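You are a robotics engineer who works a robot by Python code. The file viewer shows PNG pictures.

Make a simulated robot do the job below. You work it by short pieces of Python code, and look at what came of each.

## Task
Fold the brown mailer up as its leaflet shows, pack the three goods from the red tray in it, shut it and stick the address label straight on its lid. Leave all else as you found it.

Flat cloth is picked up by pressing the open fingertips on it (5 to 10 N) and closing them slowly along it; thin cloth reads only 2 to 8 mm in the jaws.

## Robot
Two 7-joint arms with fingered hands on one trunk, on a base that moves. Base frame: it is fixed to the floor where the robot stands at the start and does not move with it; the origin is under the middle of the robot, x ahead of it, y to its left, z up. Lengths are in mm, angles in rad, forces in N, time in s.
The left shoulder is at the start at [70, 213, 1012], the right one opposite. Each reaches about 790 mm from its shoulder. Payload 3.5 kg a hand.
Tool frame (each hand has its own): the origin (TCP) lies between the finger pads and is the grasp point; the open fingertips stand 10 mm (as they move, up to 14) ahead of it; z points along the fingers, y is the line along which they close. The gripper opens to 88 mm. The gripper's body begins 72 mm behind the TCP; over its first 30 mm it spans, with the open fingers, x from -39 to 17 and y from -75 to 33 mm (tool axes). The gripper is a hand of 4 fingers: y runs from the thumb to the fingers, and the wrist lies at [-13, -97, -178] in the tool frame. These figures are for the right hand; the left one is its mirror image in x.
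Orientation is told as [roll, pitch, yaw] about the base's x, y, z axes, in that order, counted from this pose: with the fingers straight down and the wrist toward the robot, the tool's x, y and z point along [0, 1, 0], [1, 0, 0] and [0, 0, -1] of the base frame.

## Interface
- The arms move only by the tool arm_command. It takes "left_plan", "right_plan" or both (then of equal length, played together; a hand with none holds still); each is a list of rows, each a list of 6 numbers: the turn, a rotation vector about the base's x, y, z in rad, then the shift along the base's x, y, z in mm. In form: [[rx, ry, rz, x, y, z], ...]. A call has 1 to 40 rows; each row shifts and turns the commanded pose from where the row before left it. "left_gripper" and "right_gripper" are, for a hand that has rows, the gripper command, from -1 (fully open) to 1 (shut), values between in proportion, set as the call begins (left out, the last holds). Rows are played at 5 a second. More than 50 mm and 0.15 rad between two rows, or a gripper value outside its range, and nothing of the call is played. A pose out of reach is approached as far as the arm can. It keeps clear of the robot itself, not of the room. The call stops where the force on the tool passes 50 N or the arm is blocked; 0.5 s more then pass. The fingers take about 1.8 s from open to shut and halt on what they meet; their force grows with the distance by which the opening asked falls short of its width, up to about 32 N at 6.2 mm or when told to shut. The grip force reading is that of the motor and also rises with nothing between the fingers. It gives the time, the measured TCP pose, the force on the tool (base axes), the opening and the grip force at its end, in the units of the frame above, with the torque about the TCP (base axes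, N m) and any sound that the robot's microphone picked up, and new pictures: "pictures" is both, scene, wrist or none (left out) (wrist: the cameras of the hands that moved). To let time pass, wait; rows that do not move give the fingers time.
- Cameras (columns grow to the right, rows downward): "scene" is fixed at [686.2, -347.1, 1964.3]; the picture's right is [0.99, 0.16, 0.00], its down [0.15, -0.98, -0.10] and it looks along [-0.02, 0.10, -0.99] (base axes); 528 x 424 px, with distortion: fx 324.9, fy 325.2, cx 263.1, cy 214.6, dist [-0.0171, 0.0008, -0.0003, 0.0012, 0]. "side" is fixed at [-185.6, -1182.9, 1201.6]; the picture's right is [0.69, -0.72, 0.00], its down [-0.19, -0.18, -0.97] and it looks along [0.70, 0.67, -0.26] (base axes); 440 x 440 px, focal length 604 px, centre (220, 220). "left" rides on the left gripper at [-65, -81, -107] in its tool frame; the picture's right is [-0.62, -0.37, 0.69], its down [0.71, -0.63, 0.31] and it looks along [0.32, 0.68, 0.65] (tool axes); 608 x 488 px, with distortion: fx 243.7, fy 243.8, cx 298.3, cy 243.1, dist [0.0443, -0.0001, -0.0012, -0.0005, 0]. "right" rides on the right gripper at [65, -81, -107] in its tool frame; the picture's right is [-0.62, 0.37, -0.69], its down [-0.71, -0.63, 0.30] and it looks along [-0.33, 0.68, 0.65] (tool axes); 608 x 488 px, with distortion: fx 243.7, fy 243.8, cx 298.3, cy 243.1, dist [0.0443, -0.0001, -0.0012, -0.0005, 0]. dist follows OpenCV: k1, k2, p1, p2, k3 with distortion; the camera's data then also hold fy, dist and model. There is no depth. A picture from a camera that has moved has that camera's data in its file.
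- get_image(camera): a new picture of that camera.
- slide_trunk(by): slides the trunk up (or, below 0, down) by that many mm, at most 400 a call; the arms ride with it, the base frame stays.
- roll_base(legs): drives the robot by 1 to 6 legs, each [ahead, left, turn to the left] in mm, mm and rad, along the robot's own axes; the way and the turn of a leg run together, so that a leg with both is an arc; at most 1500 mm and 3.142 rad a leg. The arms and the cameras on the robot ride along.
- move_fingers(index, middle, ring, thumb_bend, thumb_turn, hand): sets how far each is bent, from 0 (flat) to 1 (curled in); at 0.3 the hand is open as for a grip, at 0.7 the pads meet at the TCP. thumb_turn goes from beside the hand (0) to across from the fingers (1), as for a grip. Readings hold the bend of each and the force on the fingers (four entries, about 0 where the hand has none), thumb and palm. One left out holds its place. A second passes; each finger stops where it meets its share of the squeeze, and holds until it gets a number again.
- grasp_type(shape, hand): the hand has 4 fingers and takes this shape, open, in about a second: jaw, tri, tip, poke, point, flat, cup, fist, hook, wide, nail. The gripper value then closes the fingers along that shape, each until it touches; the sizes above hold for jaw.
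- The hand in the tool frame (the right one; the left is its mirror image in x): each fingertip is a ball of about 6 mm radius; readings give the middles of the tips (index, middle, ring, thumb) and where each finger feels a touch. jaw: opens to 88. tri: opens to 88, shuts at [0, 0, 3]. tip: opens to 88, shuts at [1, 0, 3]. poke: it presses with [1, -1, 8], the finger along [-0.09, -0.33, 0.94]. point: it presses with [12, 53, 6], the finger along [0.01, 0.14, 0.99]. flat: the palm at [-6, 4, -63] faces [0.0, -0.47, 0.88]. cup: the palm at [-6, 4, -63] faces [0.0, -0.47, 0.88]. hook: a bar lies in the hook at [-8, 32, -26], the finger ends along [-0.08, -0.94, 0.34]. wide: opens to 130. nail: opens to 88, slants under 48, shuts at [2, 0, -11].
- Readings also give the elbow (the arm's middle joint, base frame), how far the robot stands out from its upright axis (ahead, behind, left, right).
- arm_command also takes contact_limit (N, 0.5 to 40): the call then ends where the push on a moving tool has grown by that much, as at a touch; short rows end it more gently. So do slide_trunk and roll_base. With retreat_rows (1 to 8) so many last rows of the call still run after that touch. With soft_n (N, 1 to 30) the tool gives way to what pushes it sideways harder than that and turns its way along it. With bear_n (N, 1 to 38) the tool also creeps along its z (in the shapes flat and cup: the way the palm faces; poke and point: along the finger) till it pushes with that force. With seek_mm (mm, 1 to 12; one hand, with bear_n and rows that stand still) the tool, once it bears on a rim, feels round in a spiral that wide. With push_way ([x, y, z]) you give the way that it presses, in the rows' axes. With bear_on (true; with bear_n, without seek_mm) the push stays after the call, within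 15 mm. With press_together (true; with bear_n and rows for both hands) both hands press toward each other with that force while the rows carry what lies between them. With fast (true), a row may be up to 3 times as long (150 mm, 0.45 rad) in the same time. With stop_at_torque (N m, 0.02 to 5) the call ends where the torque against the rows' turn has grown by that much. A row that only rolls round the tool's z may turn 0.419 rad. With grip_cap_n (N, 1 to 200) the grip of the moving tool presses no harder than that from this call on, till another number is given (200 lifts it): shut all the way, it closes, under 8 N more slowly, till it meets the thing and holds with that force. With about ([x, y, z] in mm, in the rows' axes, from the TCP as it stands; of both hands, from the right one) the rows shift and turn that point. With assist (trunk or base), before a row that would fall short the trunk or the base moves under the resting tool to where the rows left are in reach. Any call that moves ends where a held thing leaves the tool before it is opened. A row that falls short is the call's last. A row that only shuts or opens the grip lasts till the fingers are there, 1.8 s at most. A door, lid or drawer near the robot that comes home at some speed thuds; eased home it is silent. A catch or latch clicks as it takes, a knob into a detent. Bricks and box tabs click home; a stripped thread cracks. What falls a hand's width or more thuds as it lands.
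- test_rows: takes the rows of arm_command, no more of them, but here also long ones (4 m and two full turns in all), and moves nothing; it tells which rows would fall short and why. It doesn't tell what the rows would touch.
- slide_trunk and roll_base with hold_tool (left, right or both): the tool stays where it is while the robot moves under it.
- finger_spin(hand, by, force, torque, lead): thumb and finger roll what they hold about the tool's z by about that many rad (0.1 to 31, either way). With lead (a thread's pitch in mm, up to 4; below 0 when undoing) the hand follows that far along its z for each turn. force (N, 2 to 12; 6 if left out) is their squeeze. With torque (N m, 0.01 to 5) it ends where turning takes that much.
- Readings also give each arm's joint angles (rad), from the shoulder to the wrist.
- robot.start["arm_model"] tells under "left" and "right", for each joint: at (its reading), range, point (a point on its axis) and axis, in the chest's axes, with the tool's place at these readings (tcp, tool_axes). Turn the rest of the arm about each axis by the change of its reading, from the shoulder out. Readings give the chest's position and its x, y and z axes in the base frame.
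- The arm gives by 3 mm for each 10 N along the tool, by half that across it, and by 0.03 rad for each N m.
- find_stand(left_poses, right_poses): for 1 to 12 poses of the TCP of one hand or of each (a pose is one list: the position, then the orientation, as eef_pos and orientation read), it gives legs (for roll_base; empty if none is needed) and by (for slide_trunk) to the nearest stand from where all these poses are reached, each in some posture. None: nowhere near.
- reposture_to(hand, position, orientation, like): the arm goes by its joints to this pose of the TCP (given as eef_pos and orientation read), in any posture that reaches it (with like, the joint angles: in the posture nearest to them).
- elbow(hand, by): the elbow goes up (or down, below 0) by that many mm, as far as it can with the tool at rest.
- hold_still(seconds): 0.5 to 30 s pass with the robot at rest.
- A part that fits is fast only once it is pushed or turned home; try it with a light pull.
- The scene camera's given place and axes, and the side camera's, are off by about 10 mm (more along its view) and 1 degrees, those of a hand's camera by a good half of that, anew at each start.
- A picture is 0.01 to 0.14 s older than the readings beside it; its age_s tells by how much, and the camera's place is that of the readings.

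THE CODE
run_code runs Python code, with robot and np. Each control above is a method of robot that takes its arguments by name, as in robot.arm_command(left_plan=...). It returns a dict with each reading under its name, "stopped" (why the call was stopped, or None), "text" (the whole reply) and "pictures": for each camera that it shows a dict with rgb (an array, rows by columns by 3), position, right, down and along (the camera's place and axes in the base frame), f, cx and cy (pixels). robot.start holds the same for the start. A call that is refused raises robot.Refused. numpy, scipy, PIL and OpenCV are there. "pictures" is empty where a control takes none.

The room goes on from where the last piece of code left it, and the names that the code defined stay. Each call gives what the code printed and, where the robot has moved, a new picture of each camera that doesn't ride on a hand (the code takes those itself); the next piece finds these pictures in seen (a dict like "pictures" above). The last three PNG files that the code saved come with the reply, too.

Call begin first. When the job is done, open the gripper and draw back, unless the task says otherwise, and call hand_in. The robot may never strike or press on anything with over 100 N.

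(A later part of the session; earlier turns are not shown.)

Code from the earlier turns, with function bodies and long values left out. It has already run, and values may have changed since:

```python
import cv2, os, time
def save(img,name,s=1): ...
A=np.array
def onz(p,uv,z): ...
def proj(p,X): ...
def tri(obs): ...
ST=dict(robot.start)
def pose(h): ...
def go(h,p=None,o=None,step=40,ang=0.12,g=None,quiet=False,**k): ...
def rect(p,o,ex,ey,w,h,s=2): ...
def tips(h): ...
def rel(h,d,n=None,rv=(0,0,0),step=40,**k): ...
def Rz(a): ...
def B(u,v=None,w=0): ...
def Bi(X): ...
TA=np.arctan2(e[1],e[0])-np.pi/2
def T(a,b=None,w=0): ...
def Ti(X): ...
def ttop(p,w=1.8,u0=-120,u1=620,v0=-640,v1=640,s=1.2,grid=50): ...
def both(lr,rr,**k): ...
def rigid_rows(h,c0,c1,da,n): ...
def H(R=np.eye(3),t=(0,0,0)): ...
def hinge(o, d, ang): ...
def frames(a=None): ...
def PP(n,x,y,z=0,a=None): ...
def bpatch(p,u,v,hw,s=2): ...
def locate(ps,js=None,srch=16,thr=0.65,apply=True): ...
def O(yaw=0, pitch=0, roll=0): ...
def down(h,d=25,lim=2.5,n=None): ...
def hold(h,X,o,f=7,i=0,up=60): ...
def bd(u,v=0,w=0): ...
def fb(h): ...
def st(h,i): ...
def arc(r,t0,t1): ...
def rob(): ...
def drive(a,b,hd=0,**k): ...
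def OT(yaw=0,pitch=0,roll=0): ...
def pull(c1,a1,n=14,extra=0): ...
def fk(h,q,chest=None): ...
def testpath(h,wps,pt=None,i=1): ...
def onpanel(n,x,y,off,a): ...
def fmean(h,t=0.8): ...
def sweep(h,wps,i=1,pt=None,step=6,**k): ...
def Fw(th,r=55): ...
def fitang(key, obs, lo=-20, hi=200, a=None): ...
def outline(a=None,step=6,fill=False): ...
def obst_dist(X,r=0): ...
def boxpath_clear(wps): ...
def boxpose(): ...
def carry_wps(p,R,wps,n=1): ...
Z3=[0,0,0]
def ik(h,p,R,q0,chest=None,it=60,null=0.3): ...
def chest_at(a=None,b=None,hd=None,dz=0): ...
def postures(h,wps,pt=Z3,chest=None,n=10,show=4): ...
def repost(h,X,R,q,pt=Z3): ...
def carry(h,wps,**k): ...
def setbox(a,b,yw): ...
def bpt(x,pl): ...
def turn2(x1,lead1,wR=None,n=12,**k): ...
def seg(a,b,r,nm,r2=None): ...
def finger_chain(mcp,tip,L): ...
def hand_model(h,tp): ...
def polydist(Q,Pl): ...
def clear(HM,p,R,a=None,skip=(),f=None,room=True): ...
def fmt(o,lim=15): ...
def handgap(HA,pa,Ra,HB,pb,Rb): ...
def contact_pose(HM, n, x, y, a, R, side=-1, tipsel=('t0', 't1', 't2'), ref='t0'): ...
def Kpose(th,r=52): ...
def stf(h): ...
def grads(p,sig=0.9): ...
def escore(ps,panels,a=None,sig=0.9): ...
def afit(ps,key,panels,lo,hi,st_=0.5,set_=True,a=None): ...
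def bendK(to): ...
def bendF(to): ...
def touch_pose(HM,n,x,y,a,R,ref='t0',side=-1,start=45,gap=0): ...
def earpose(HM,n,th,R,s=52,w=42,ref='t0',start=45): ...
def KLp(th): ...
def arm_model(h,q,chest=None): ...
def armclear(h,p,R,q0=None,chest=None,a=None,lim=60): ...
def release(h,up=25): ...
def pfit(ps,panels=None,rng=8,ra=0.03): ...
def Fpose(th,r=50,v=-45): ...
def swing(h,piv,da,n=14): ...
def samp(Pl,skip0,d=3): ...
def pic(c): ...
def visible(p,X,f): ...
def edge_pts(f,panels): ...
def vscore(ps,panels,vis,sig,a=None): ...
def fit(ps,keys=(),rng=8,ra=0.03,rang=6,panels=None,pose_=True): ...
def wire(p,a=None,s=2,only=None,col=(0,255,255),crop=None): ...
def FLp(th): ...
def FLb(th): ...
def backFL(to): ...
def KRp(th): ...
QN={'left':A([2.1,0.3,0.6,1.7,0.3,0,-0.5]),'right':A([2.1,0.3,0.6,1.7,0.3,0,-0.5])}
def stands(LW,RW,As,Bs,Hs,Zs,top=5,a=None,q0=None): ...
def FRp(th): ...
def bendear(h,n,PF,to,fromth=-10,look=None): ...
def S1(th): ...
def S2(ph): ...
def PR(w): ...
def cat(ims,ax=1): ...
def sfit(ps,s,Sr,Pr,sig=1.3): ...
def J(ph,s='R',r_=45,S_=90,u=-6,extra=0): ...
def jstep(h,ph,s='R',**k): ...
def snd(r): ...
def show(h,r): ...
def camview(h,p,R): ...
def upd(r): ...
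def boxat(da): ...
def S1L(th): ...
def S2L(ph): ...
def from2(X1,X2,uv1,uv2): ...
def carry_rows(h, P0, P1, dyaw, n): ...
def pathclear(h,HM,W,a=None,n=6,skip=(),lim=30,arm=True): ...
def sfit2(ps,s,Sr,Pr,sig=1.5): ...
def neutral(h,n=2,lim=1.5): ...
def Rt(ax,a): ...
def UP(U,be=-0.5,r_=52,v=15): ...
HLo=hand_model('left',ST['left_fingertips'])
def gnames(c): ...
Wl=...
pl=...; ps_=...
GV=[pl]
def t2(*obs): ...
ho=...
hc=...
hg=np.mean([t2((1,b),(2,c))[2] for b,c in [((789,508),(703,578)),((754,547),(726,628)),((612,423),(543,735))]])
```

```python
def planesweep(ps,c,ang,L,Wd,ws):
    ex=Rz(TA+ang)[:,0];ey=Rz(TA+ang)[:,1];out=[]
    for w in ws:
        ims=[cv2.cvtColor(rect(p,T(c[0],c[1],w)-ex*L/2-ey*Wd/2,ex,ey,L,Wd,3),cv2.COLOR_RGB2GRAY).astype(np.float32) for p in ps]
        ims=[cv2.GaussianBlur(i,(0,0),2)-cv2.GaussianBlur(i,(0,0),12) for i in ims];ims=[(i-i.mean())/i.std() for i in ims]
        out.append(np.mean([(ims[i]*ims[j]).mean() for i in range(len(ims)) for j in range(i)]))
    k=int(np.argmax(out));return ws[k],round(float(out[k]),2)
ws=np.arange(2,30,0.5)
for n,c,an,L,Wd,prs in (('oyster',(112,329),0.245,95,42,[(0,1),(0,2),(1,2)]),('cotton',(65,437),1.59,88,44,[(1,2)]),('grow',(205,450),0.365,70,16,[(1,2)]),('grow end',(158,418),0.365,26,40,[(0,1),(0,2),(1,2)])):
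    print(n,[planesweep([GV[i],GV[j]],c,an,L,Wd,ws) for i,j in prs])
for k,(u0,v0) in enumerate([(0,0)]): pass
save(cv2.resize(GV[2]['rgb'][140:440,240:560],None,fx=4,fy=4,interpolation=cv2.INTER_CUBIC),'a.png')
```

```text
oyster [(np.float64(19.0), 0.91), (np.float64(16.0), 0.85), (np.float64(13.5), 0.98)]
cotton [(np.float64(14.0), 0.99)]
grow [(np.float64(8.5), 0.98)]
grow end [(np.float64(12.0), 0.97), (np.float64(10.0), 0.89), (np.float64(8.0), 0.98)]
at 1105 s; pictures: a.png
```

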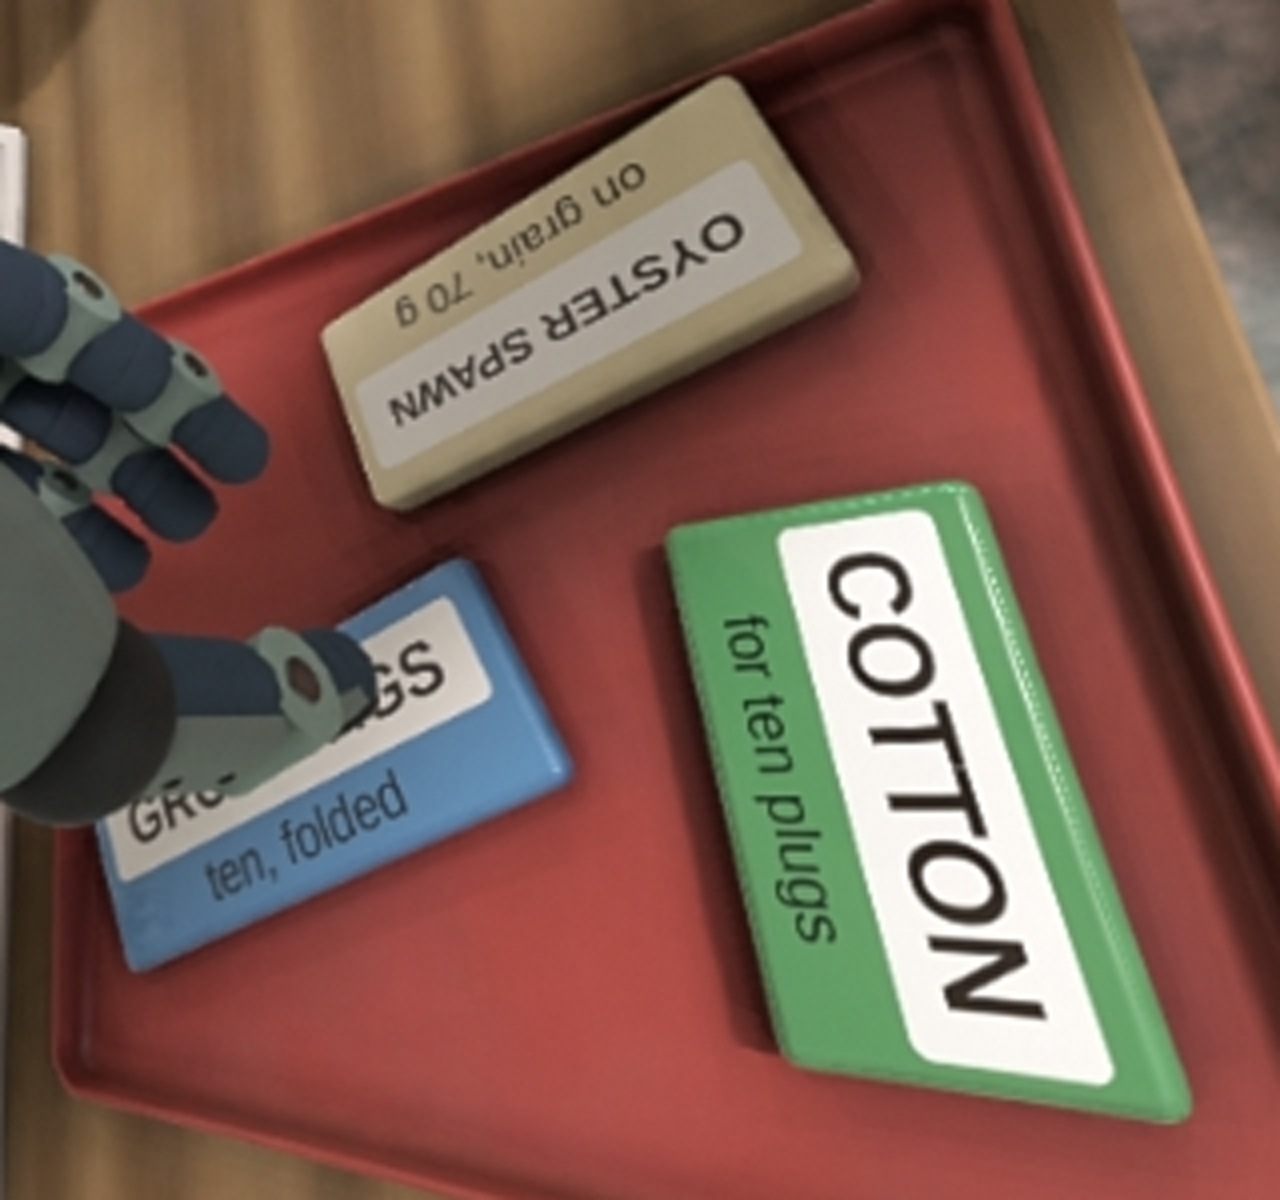

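```python
print('door foot',Ti(onz(ps_,(232,14),0)),Ti(onz(ps_,(268,36),0)))
GOODS={'grow':dict(c=(202.5,436),an=0.346,L=150,top=12,off=-6),'oyster':dict(c=(111.5,327.3),an=0.235,L=120,top=18,off=28),'cotton':dict(c=(65,436),an=1.591,L=100,top=18,off=-5)}
def gpose(n,w=13):
    G=GOODS[n];e=A([np.cos(G['an']),np.sin(G['an'])]);c=A(G['c'])+e*G['off'];return T(c[0],c[1],w),OT(G['an']-np.pi/2,0)
LW=[gpose('grow'),gpose('grow',120),gpose('oyster'),gpose('cotton'),gpose('cotton',120),(B(-10,0,130),O(0)),(B(-5,0,14),O(0))]
RW=[(B(-90,-150,170),O(0.9,-0.1))]
out=stands(LW,[],[-440,-400,-365],[100,170,240],[-0.15,0,0.15],[0,50],top=8)
```

```text
door foot [-489.111 1121.863 -759.5  ] [-219.266 1059.867 -759.5  ]
0.05 (-440, 100, -0.15, 50, {'left': np.float64(0.05), 'right': 9}, 76) {'left': array([ 1.4,  0.7,  0.6,  0.5, -0.2, -1.1, -1.6])}
0.02 (-440, 100, -0.15, 0, {'left': np.float64(0.02), 'right': 9}, 76) {'left': array([ 1.7,  0.8,  0.4,  0.7, -0.3, -1.1, -1.5])}
0.0 (-400, 100, -0.15, 50, {'left': np.float64(0.0), 'right': 9}, 76) {'left': array([ 1.7,  0.8,  0.3,  0.9, -0.4, -0.9, -1.6])}
-0.04 (-440, 100, 0, 0, {'left': np.float64(-0.04)}, 99) {'left': array([ 1.4,  0.4,  0.7,  0.2,  0. , -1.3, -1.7])}
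-0.09 (-400, 100, 0.15, 50, {'left': np.float64(-0.09)}, 99) {'left': array([ 1.4,  0.3,  0.7,  0.3,  0. , -1.2, -1.8])}
-0.11 (-400, 100, -0.15, 0, {'left': np.float64(-0.11)}, 99) {'left': array([ 1.9,  0.8,  0.2,  1. , -0.3, -0.9, -1.6])}
-0.19 (-440, 240, 0.15, 50, {'left': np.float64(-0.19)}, 99) {'left': array([ 1.5,  0.1,  0.7,  0.5,  0. , -1. , -1.6])}
-0.2 (-440, 170, 0.15, 0, {'left': np.float64(-0.2)}, 99) {'left': array([ 1.6,  0.2,  0.7,  0.5,  0. , -1.1, -1.6])}
at 1105 s; pictures: none, as the robot has not moved
```

```python
def margin(h,p,R,C,seeds=None):
    best=-9
    for q in seeds or [QN[h],A([2.0,0.6,0.5,1.5,0,-0.5,-1.4]),A([2.0,0.0,0.7,1.5,0.6,0,-0.3])]:
        q,e,m,_=ik(h,p,R,q,C,it=40);best=max(best,m if e<3 else -e/100)
    return round(best,2)
for a_,b_,hd,dz in ((-400,60,-0.15,30),(-400,100,-0.15,30),(-400,100,0,30),(-370,100,0,30),(-400,170,-0.15,30),(-400,170,-0.3,30),(-370,170,-0.15,30),(-420,240,-0.3,30)):
    C=chest_at(a_,b_,hd,dz);print((a_,b_,hd,dz),[margin('left',w[0],w[1],C) for w in LW])
```

```text
(-400, 60, -0.15, 30) [np.float64(0.77), np.float64(0.87), np.float64(0.95), np.float64(0.46), np.float64(0.33), np.float64(0.22), np.float64(0.22)]
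(-400, 100, -0.15, 30) [np.float64(0.95), np.float64(0.8), np.float64(0.95), np.float64(0.38), np.float64(0.24), np.float64(0.11), np.float64(0.12)]
(-400, 100, 0, 30) [np.float64(0.73), np.float64(0.94), np.float64(0.99), np.float64(0.47), np.float64(0.35), np.float64(-0.25), np.float64(-0.07)]
(-370, 100, 0, 30) [np.float64(0.99), np.float64(0.87), np.float64(0.99), np.float64(0.37), np.float64(0.24), np.float64(-0.23), np.float64(-0.12)]
(-400, 170, -0.15, 30) [np.float64(1.11), np.float64(0.76), np.float64(0.93), np.float64(0.29), np.float64(0.16), np.float64(-0.75), np.float64(-0.65)]
(-400, 170, -0.3, 30) [np.float64(0.94), np.float64(0.51), np.float64(0.81), np.float64(0.22), np.float64(0.06), np.float64(0.06), np.float64(0.08)]
(-370, 170, -0.15, 30) [np.float64(1.01), np.float64(0.64), np.float64(0.79), np.float64(0.2), np.float64(0.04), np.float64(-0.68), np.float64(-0.61)]
(-420, 240, -0.3, 30) [np.float64(1.02), np.float64(0.64), np.float64(0.86), np.float64(0.24), np.float64(0.08), np.float64(-1.71), np.float64(-2.27)]
at 1105 s; pictures: none, as the robot has not moved
```

```python
go('right',T(0,-260,190),OT(0.6,-0.1),step=30,quiet=True)
drive(-410,55,-0.15);upd(robot.slide_trunk(by=25))
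pg,Rg=gpose('grow',70)
if testpath('left',[(pg,Rg),gpose('grow',12)],pt=Z3):
    go('left',pg,Rg,step=20,g=-0.62)
    print(ST['left_fingertips'])
    pl=pic('left');ps_=pic('scene')
    def goodwire(p,n,s=2,im=None):
        G=GOODS[n];e=A([np.cos(G['an']),np.sin(G['an'])]);f=A([-e[1],e[0]]);c=A(G['c'])
        im=cv2.resize(np.ascontiguousarray(p['rgb']),None,fx=s,fy=s,interpolation=cv2.INTER_CUBIC) if im is None else im
        cs=[c+e*i*G['L']/2+f*j*27.5 for i,j in((-1,-1),(1,-1),(1,1),(-1,1),(-1,-1))]
        X=A([T(*(a+(b-a)*t),G['top']) for a,b in zip(cs,cs[1:]) for t in np.linspace(0,1,25)])
        for q in (proj(p,X)+0.5)*s-0.5: cv2.circle(im,(int(round(q[0])),int(round(q[1]))),1,(255,255,0),-1)
        return im
    im=goodwire(pl,'grow');goodwire(pl,'oyster',im=im);goodwire(pl,'cotton',im=im);save(im,'a.png')
```

```text
robot (array([-398.1,   49.5]), np.float64(-0.149)) None
left every row is in reach
left pos [817.9, 277.1, 830.2] ori [-0.005, 0.001, -1.429] F [0.0, 0.2, -0.1] w 70.6 gf 0.2 ff [0.1, 0.1, 0.0, 0.1, 0.0, 0.0]
[[-5.5, 40.9, 2.9], [8.5, 41.7, 2.9], [22.5, 42.3, 0.0], [0.2, -42.0, 3.2]]
at 1110 s; pictures: scene, side, a.png
```

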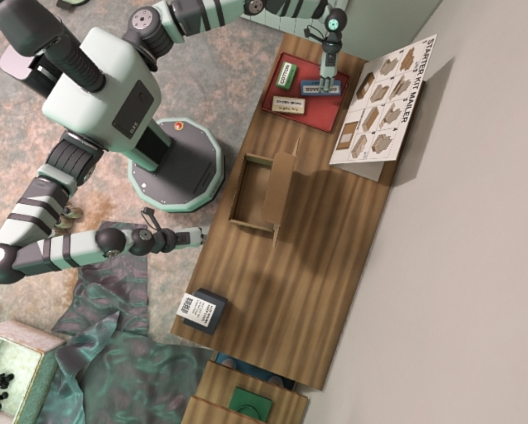

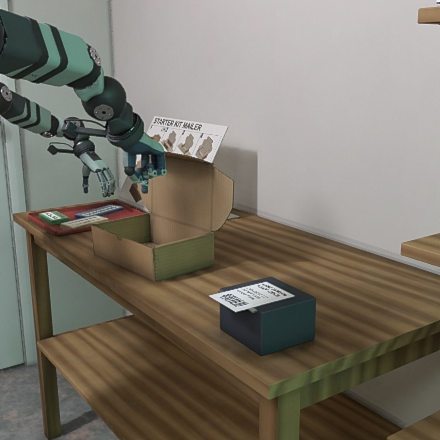

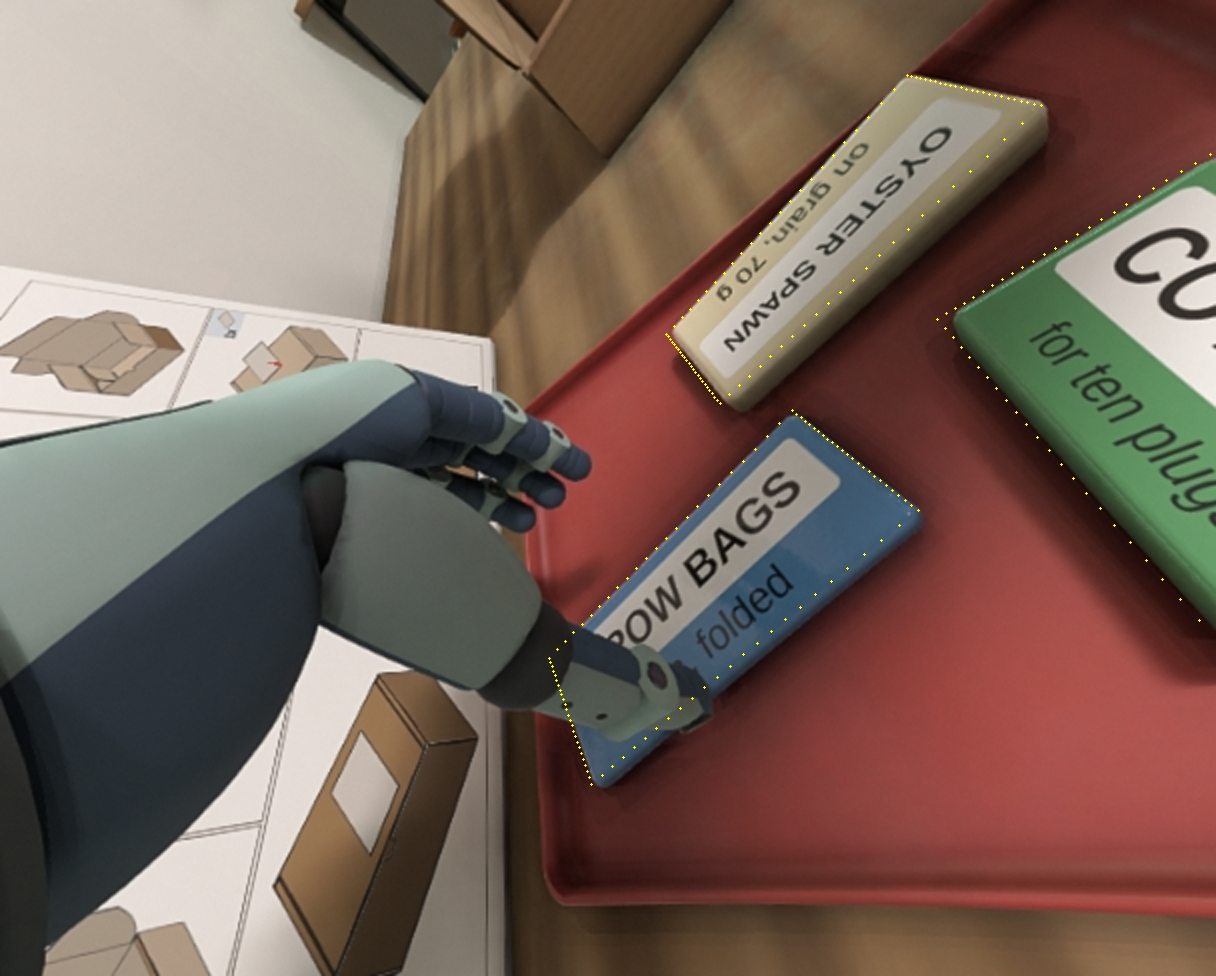

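```python
def pick(n,g=-0.62,cap=12):
    p,R=gpose(n,26);go('left',p,R,step=10,g=g,quiet=True)
    r=down('left',18,lim=2.0,n=12);print('touch at',Ti(tips('left')).round(1).tolist(),r['left_finger forces'],r['left_force'])
    r=rel('left',[0,0,1.5],n=3);print(Ti(tips('left'))[:,2].round(1),r['left_force'])
    r=rel('left',[0,0,0],n=6,left_gripper=1,grip_cap_n=cap);print('grip',r['left_gripper_width'],r['left_gripper_force'],r['left_finger forces'],r['left_force'],Ti(tips('left'))[:,2].round(1))
    return r
r=pick('grow')
r=rel('left',[0,0,12],n=4);print(r['left_gripper_width'],r['left_finger forces'],r['stopped'])
pl=pic('left');save(goodwire(pl,'grow'),'a.png')
```

```text
touch at [[206.5, 394.0, 12.3], [220.0, 398.0, 12.4], [233.3, 402.2, 15.3], [183.7, 473.9, 12.0]] [0.1, 1.4, 0.0, 0.1, 0.0, 0.0] [0.2, -0.3, 1.7]
[12.3 12.8 15.3 12.1] [-0.9, 1.2, 0.2]
grip 52.5 11.6 [6.7, 3.1, 1.6, 0.0, 11.4, 0.1] [0.9, 0.1, 0.9] [12.1 12.6 14.4 12.1]
51.6 [6.4, 3.1, 2.0, 0.0, 11.4, 0.1] None
at 1118 s; pictures: scene, side, a.png
```

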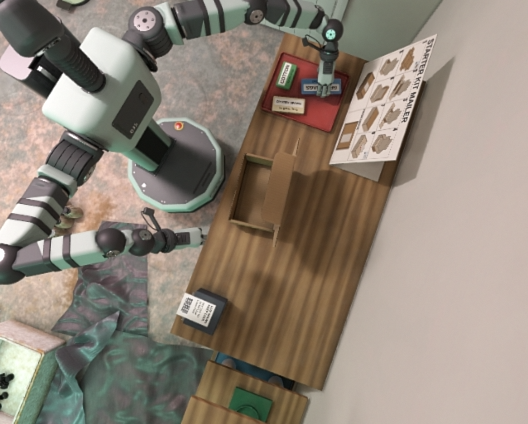

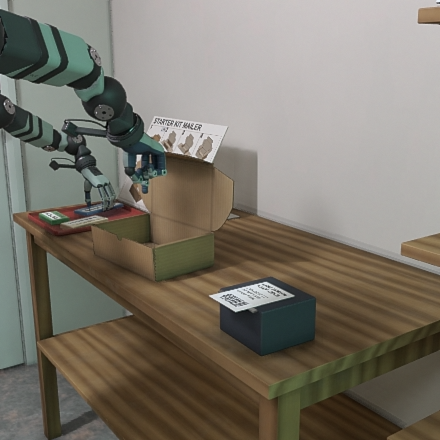

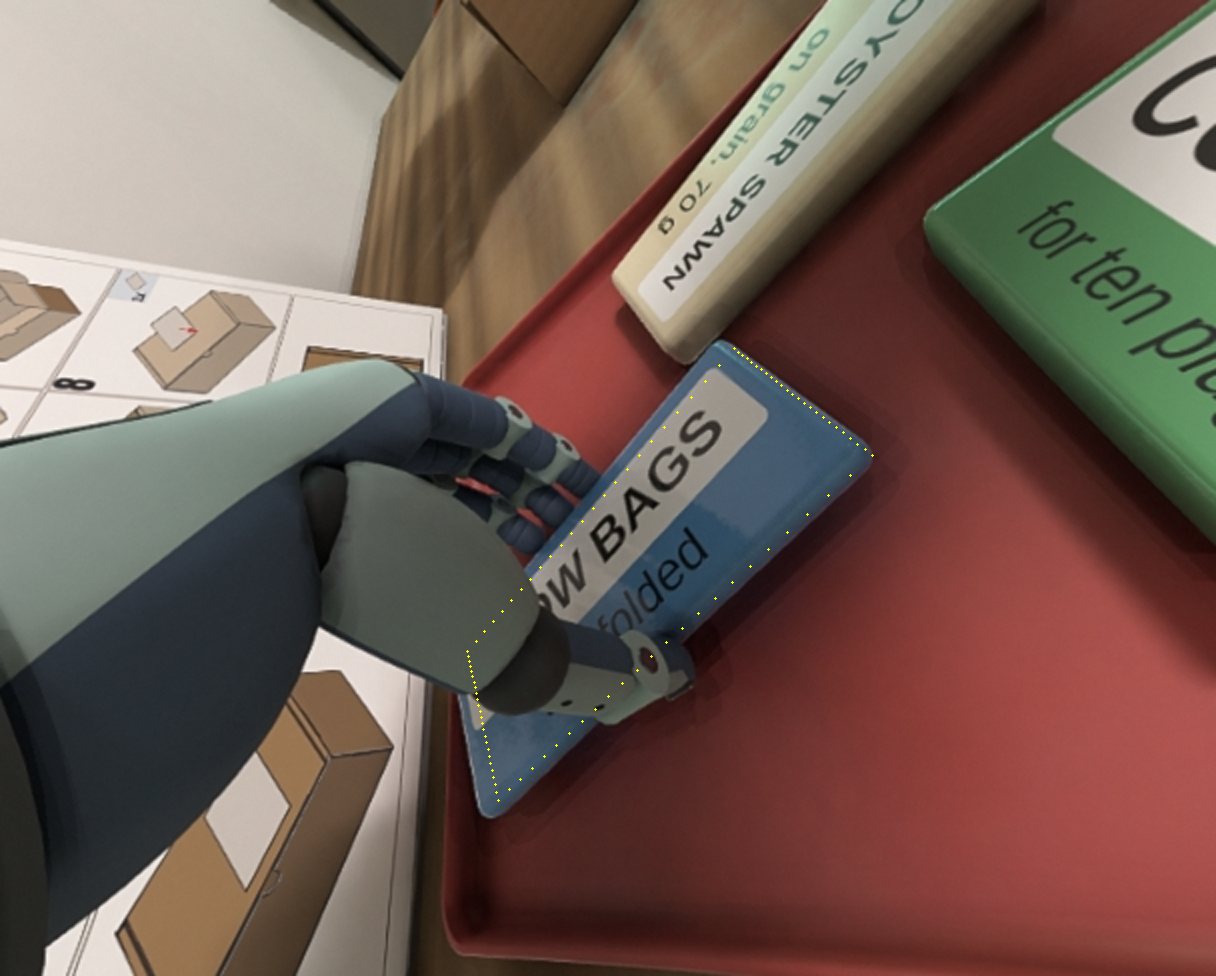

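```python
def with_item(HM,L,off,zc=5):
    xs=np.linspace(-L/2+5,L/2-5,12)-off
    Pn=A([[x,y,zc] for x in xs for y in(-22,0,22)])
    return np.r_[HM[0],Pn],np.r_[HM[1],np.full(len(Pn),7.)],np.r_[HM[2],['item']*len(Pn)]
r=rel('left',[0,0,40],n=5);print(r['left_gripper_width'],r['left_finger forces'],r['stopped'])
ps_=pic('scene');pr=pic('right');fit([ps_,pr],[],rng=3,ra=0.015)
HI=with_item(hand_model('left',ST['left_fingertips']),150,-6)
p,R=pose('left')
Wl=[(T(170,410,125),R),(B(-15,230,125),O(-0.7)),(B(-25,-6,125),O(0))]
pathclear('left',HI,Wl+[(B(-8,-6,70),O(0)),(B(0,-6,18),O(0))])
if testpath('left',Wl+[(B(-8,-6,70),O(0)),(B(0,-6,12),O(0))],pt=Z3):
    r=sweep('left',Wl,pt=Z3,step=18);print(r['left_gripper_width'],r['left_finger forces'],r['stopped'])
    pl=pic('left');ps_=pic('scene');fit([ps_,pl],[],rng=3,ra=0.015);save(wire(pl),'a.png')
```

```text
51.6 [6.4, 3.1, 1.9, 0.0, 11.4, 0.0] None
shift [-0.037 -2.078 -0.018] pose [129.059 -30.045   0.11 ] {} score 165.4
0 [ 89. 433. 125.]  | err 0 m 0.69
1 [-15. 230. 125.]  | err 0 m 0.3
2 [-25.  -6. 125.]  | err 0 m 0.17
3 [-8. -6. 70.] F:30(t3) | err 0 m 0.19
4 [-0. -6. 18.] base:4(item) table:6(item) K:27(f1) | err 0 m 0.21
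left every row is in reach
51.6 [7.3, 3.1, 1.2, 0.1, 11.3, 0.1] None
shift [ 0.442  2.573 -0.012] pose [129.218 -27.44    0.098] {} score 139.8
at 1127 s; pictures: scene, side, a.png
```

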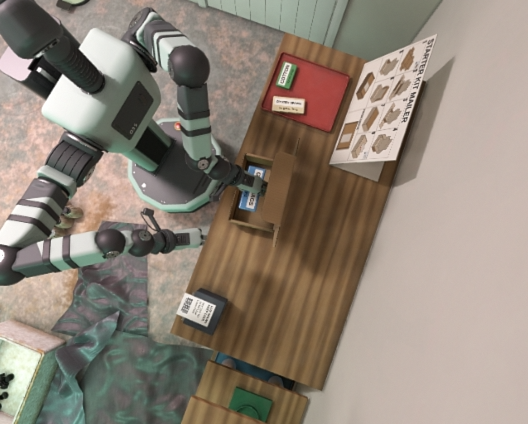

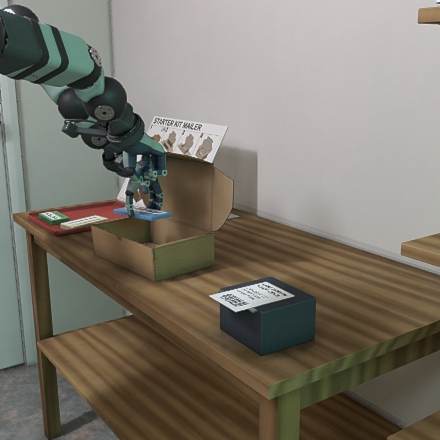

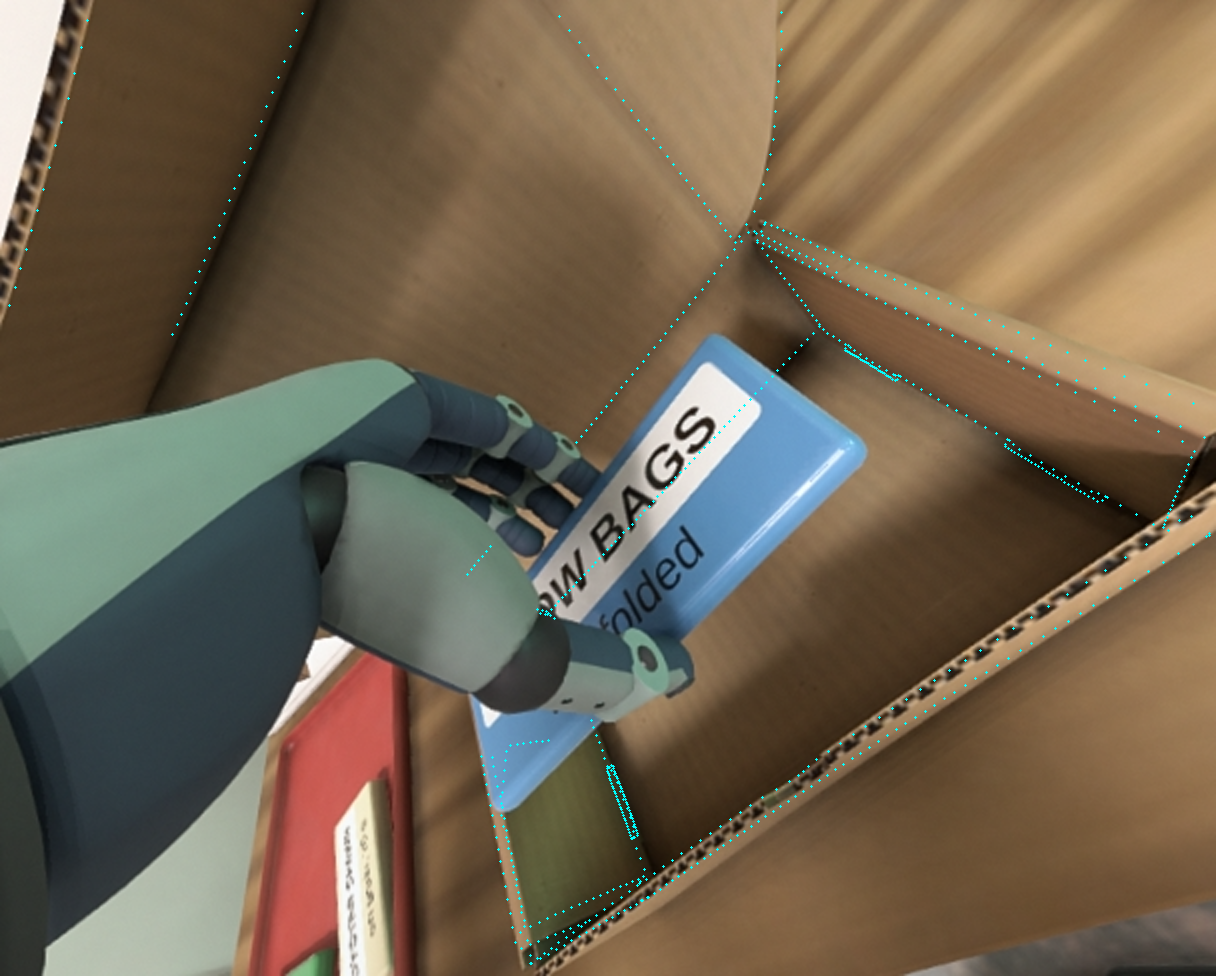

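```python
setbox(128.5,-29,0.12)
def place(off,w0,u=2,g=-0.55):
    r=sweep('left',[(B(-8,off,w0+45),O(0)),(B(u,off,w0),O(0))],pt=Z3,step=10);stf('left')
    r=down('left',22,lim=1.5,n=14);print('touch',Bi(pose('left')[0]).round(1),r['left_force'],r['left_gripper_width'])
    r=rel('left',[0,0,0],n=6,left_gripper=g);print(r['left_gripper_width'],r['left_finger forces'])
    rel('left',[0,0,30],n=5);stf('left')
    sweep('left',[(B(-12,off,90),O(0)),(B(-28,off,125),O(0))],pt=Z3,step=15)
place(-6,26)
pl=pic('left');save(wire(pl),'a.png')
```

```text
l F [-0.4  0.9 -0.1] ff [7.0, 3.3, 1.3, 0.1, 11.2, 0.1]
touch [ 0.3 -7.7 16. ] [-0.3, -0.1, 0.1] 51.3
67.5 [0.0, 0.0, 0.0, 0.0, 0.1, 0.1]
l F [ 1.1 -0.1 -0.1] ff [0.0, 0.0, 0.1, 0.1, 0.1, 0.0]
at 1138 s; pictures: scene, side, a.png
```

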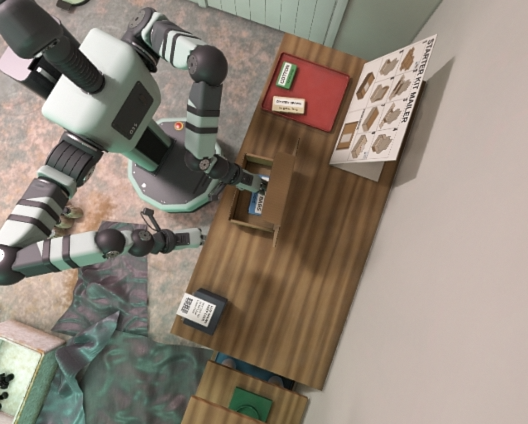

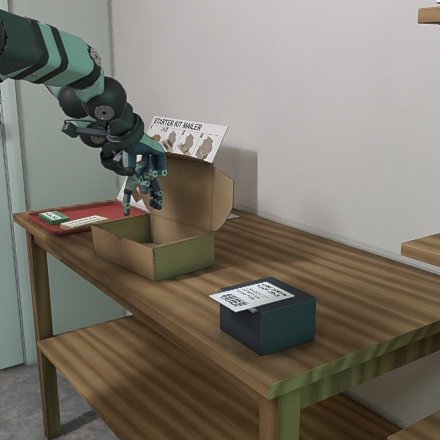

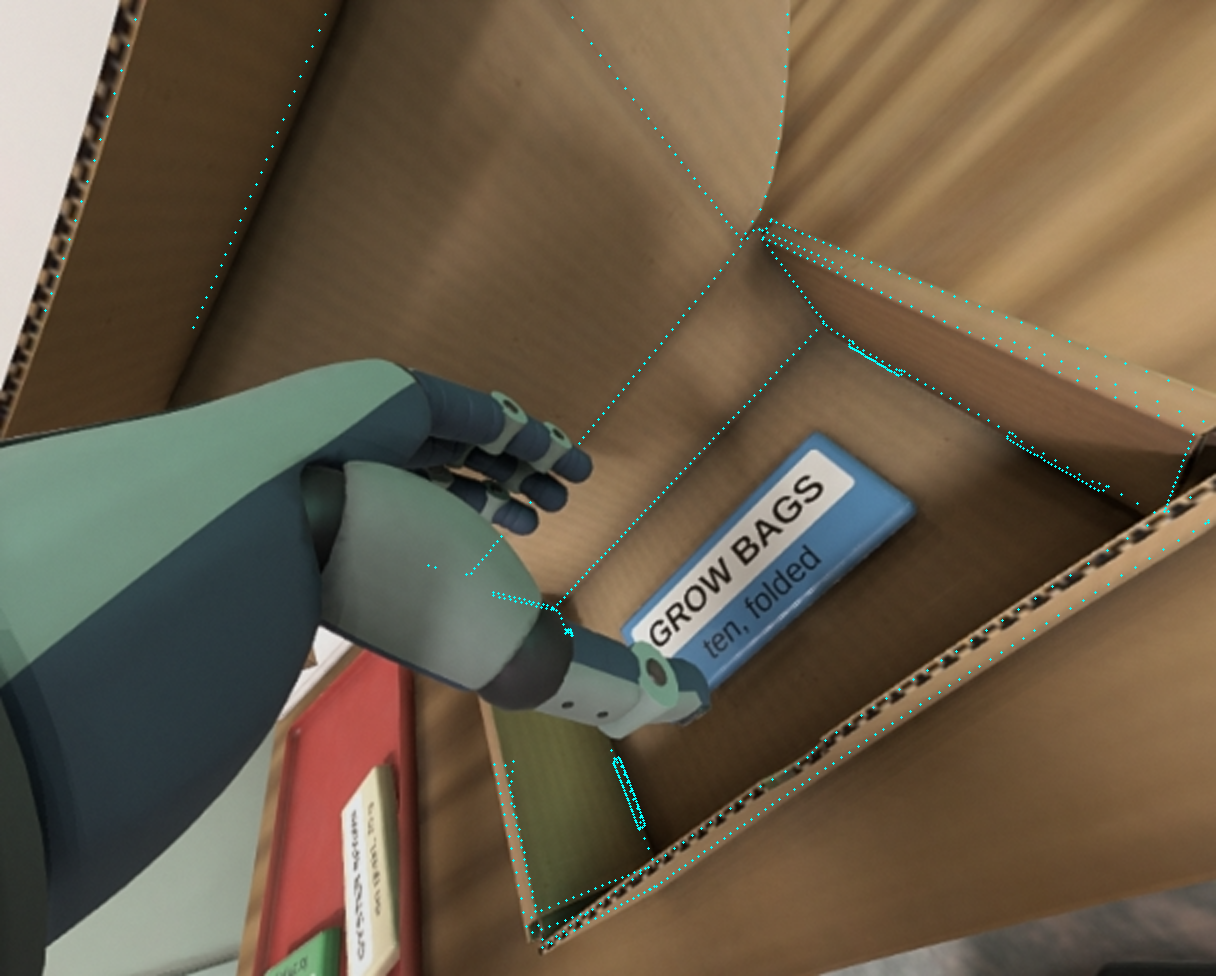

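```python
GOODS['oyster'].update(top=20,off=27)
pg,Rg=gpose('oyster',55)
Wl=[(B(-15,230,125),O(-0.7)),(pg+A([0,0,50]),Rg),(pg,Rg)]
pathclear('left',hand_model('left',ST['left_fingertips']),Wl)
if testpath('left',Wl,pt=Z3):
    sweep('left',Wl,pt=Z3,step=25)
    pl=pic('left');im=goodwire(pl,'oyster');goodwire(pl,'cotton',im=im);save(im,'a.png')
    save(ttop(pl,w=20,u0=30,u1=200,v0=260,v1=400,s=5,grid=20),'b.png')
    print(planesweep([GV[0],pl],(112,329),0.245,60,42,ws),planesweep([GV[1],pl],(112,329),0.245,60,42,ws),planesweep([GV[2],pl],(112,329),0.245,60,42,ws))
    print(Ti(tips('left')).round(1))
```

```text
0 [-15. 230. 125.]  | err 0 m 0.29
1 [ 53. 359. 105.]  | err 0 m 0.38
2 [ 53. 359.  55.] tray:10(t3) | err 0 m 0.74
left every row is in reach
(np.float64(17.5), 0.57) (np.float64(16.5), 0.83) (np.float64(25.0), 0.83)
[[142.1 293.9  52.5]
 [154.3 296.8  52.7]
 [169.  300.2  54.8]
 [127.7 373.8  52.4]]
at 1144 s; pictures: scene, side, a.png, b.png
```

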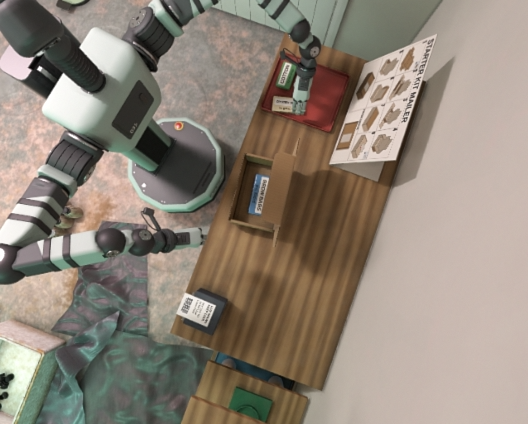

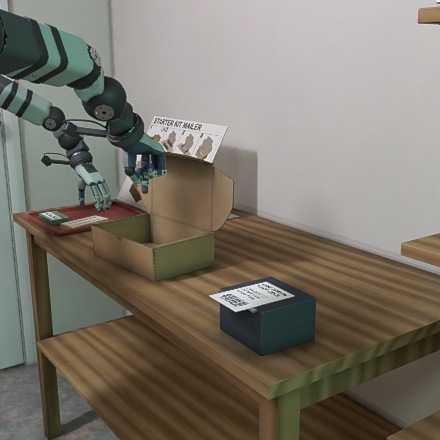

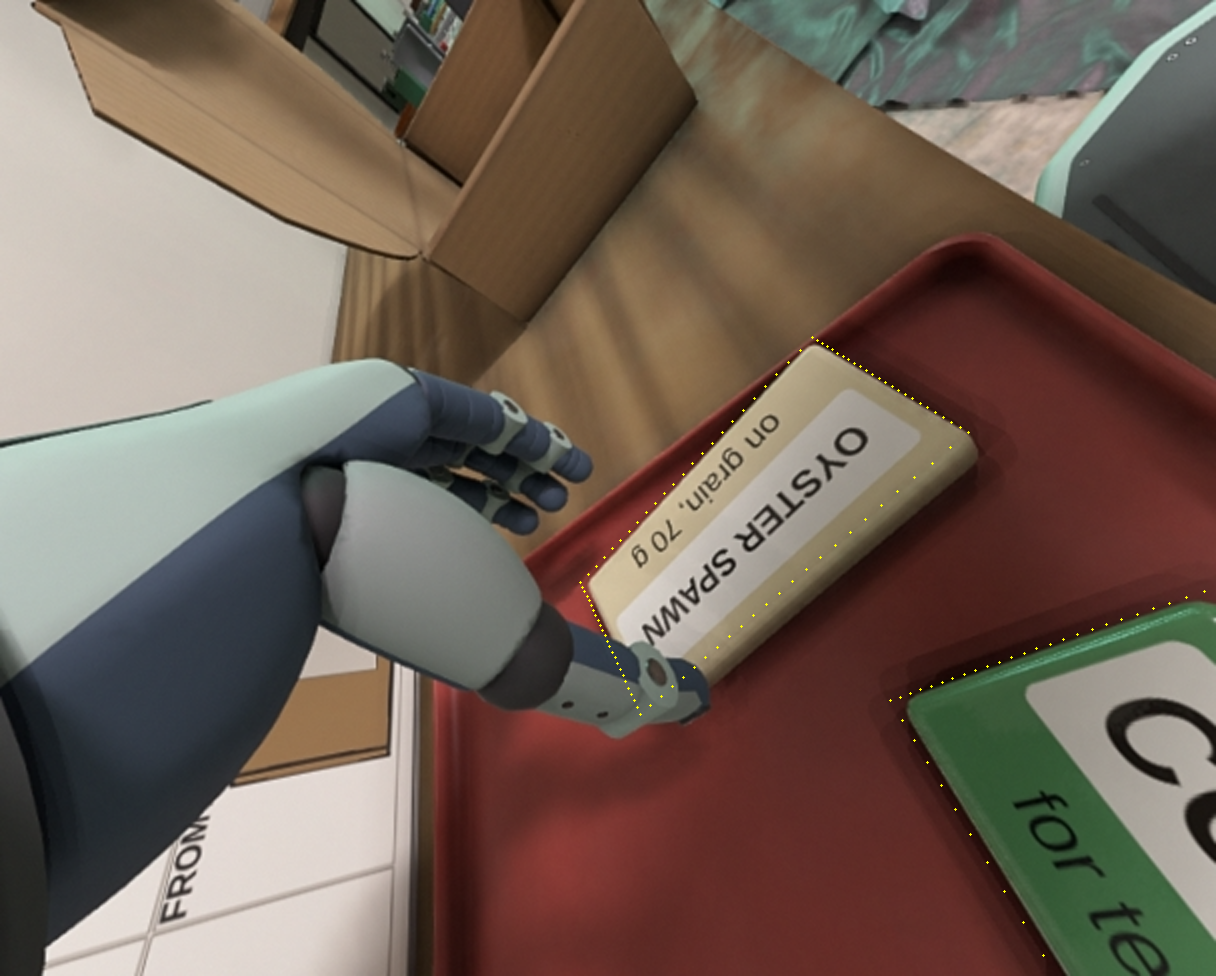

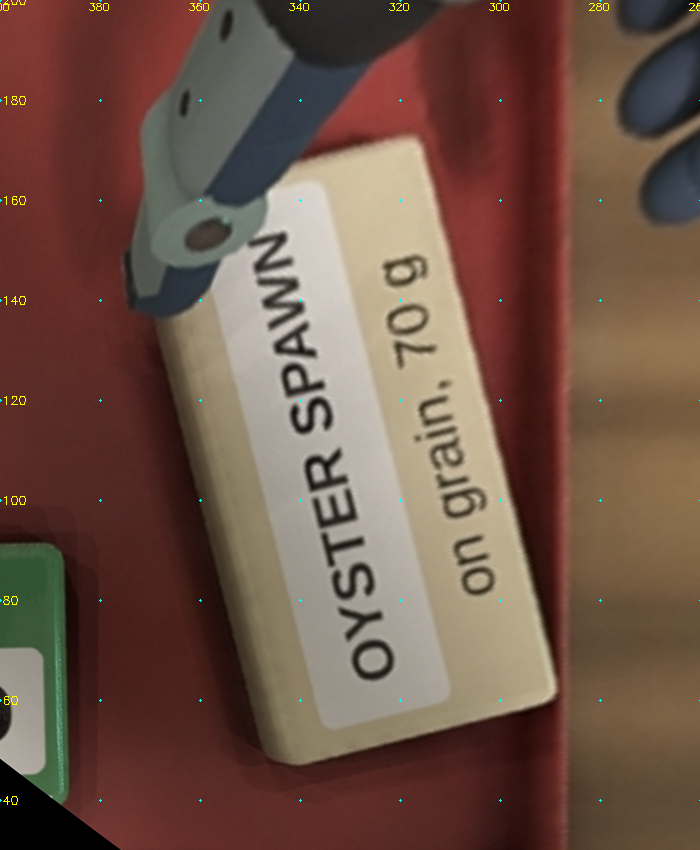

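```python
GOODS['oyster']['c']=(110.3,329.8)
r=pick('oyster',g=-0.47,cap=18)
r=rel('left',[0,0,14],n=4);print(r['left_gripper_width'],r['left_finger forces'],r['stopped'])
pl=pic('left');save(goodwire(pl,'oyster'),'a.png')
```

```text
touch at [[139.8, 298.1, 13.0], [153.6, 302.5, 12.0], [167.0, 304.1, 14.2], [126.2, 374.1, 11.9]] [0.1, 1.6, 0.0, 0.1, 0.0, 0.1] [-0.5, -0.1, 1.4]
[13.4 12.1 14.5 12.3] [-0.7, 0.3, 0.1]
grip 51.9 17.8 [9.9, 4.6, 2.7, 0.0, 17.1, 0.1] [1.0, 0.0, -0.4] [12.6 12.5 15.2 12.1]
51.9 [9.6, 4.7, 2.8, 0.1, 17.2, 0.0] None
at 1151 s; pictures: scene, side, a.png
```

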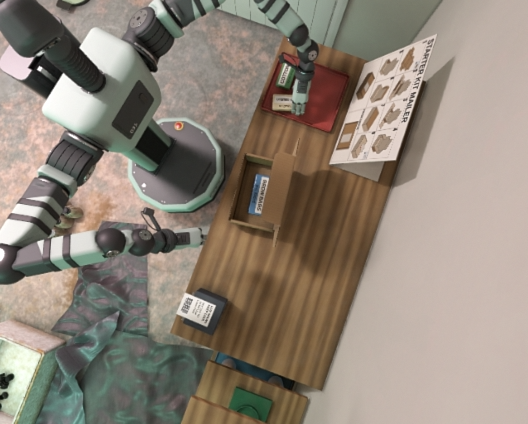

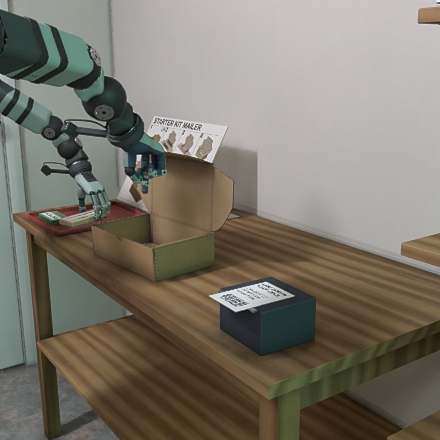

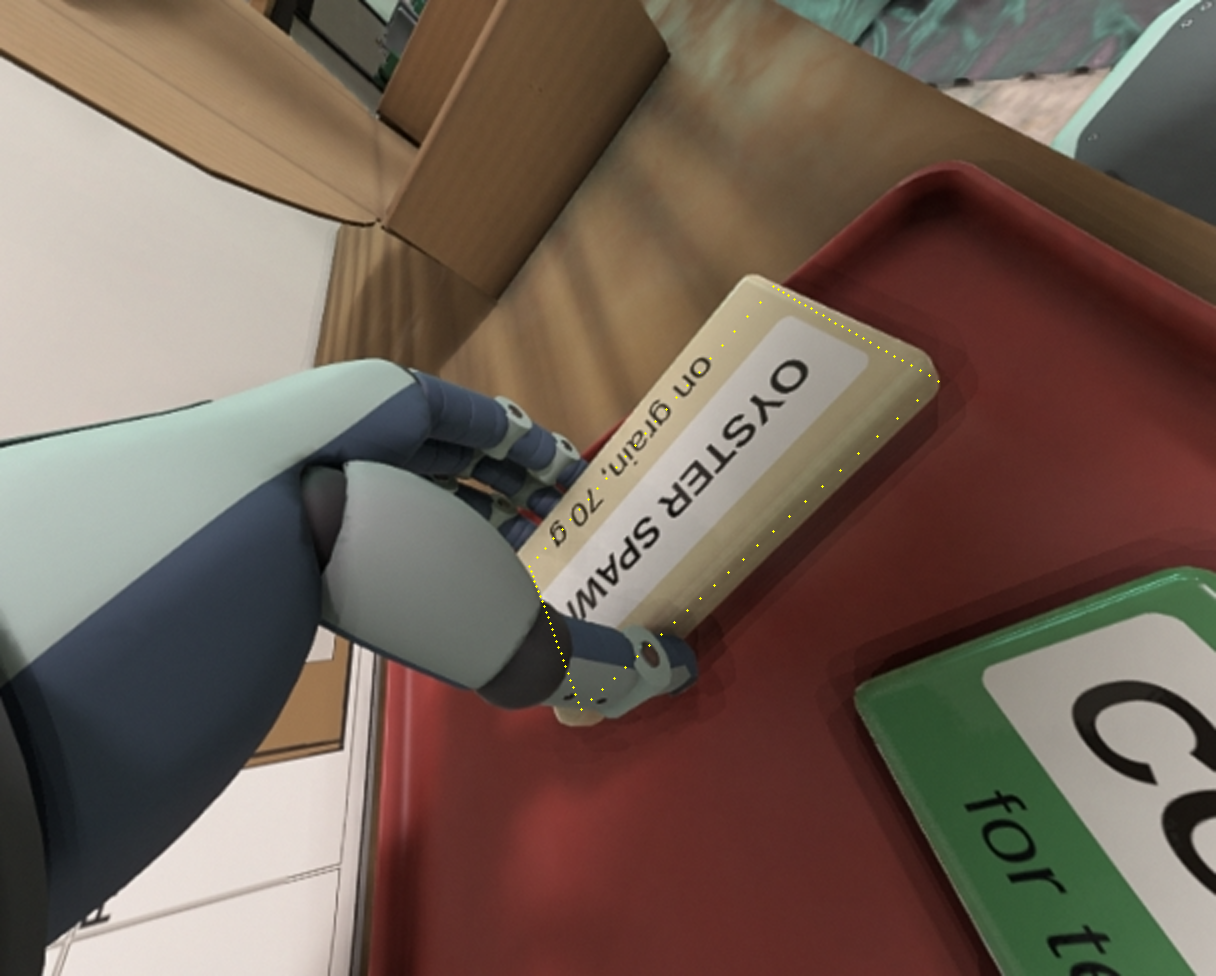

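```python
r=rel('left',[0,0,40],n=5);print(r['left_gripper_width'],r['left_finger forces'],r['stopped'])
HI=with_item(hand_model('left',ST['left_fingertips']),120,27,zc=2)
p,R=pose('left')
Wl=[(T(125,325,125),R),(B(-15,230,128),O(-0.7)),(B(-25,25,128),O(0))]
pathclear('left',HI,Wl+[(B(-8,25,80),O(0)),(B(1,25,30),O(0))])
if testpath('left',Wl+[(B(-8,25,80),O(0)),(B(1,25,22),O(0))],pt=Z3):
    r=sweep('left',Wl,pt=Z3,step=18);print(r['left_gripper_width'],r['left_finger forces'],r['stopped'])
    pl=pic('left');pd=pic('side');save(cat([wire(pl,s=1.5),cv2.resize(pd['rgb'][150:290,70:240],None,fx=4,fy=4,interpolation=cv2.INTER_CUBIC)]),'a.png')
```

```text
51.9 [9.5, 5.1, 3.1, 0.0, 17.8, 0.1] None
0 [ 39. 352. 125.]  | err 0 m 0.53
1 [-15. 230. 128.]  | err 0 m 0.3
2 [-25.  25. 128.]  | err 0 m 0.29
3 [-8. 25. 80.]  | err 0 m 0.29
4 [ 1. 25. 30.] base:19(t3) table:21(t3) K:27(f1) D:29(f1) | err 0 m 0.29
left every row is in reach
51.6 [10.0, 4.6, 2.4, 0.1, 17.0, 0.0] None
at 1159 s; pictures: scene, side, a.png
```

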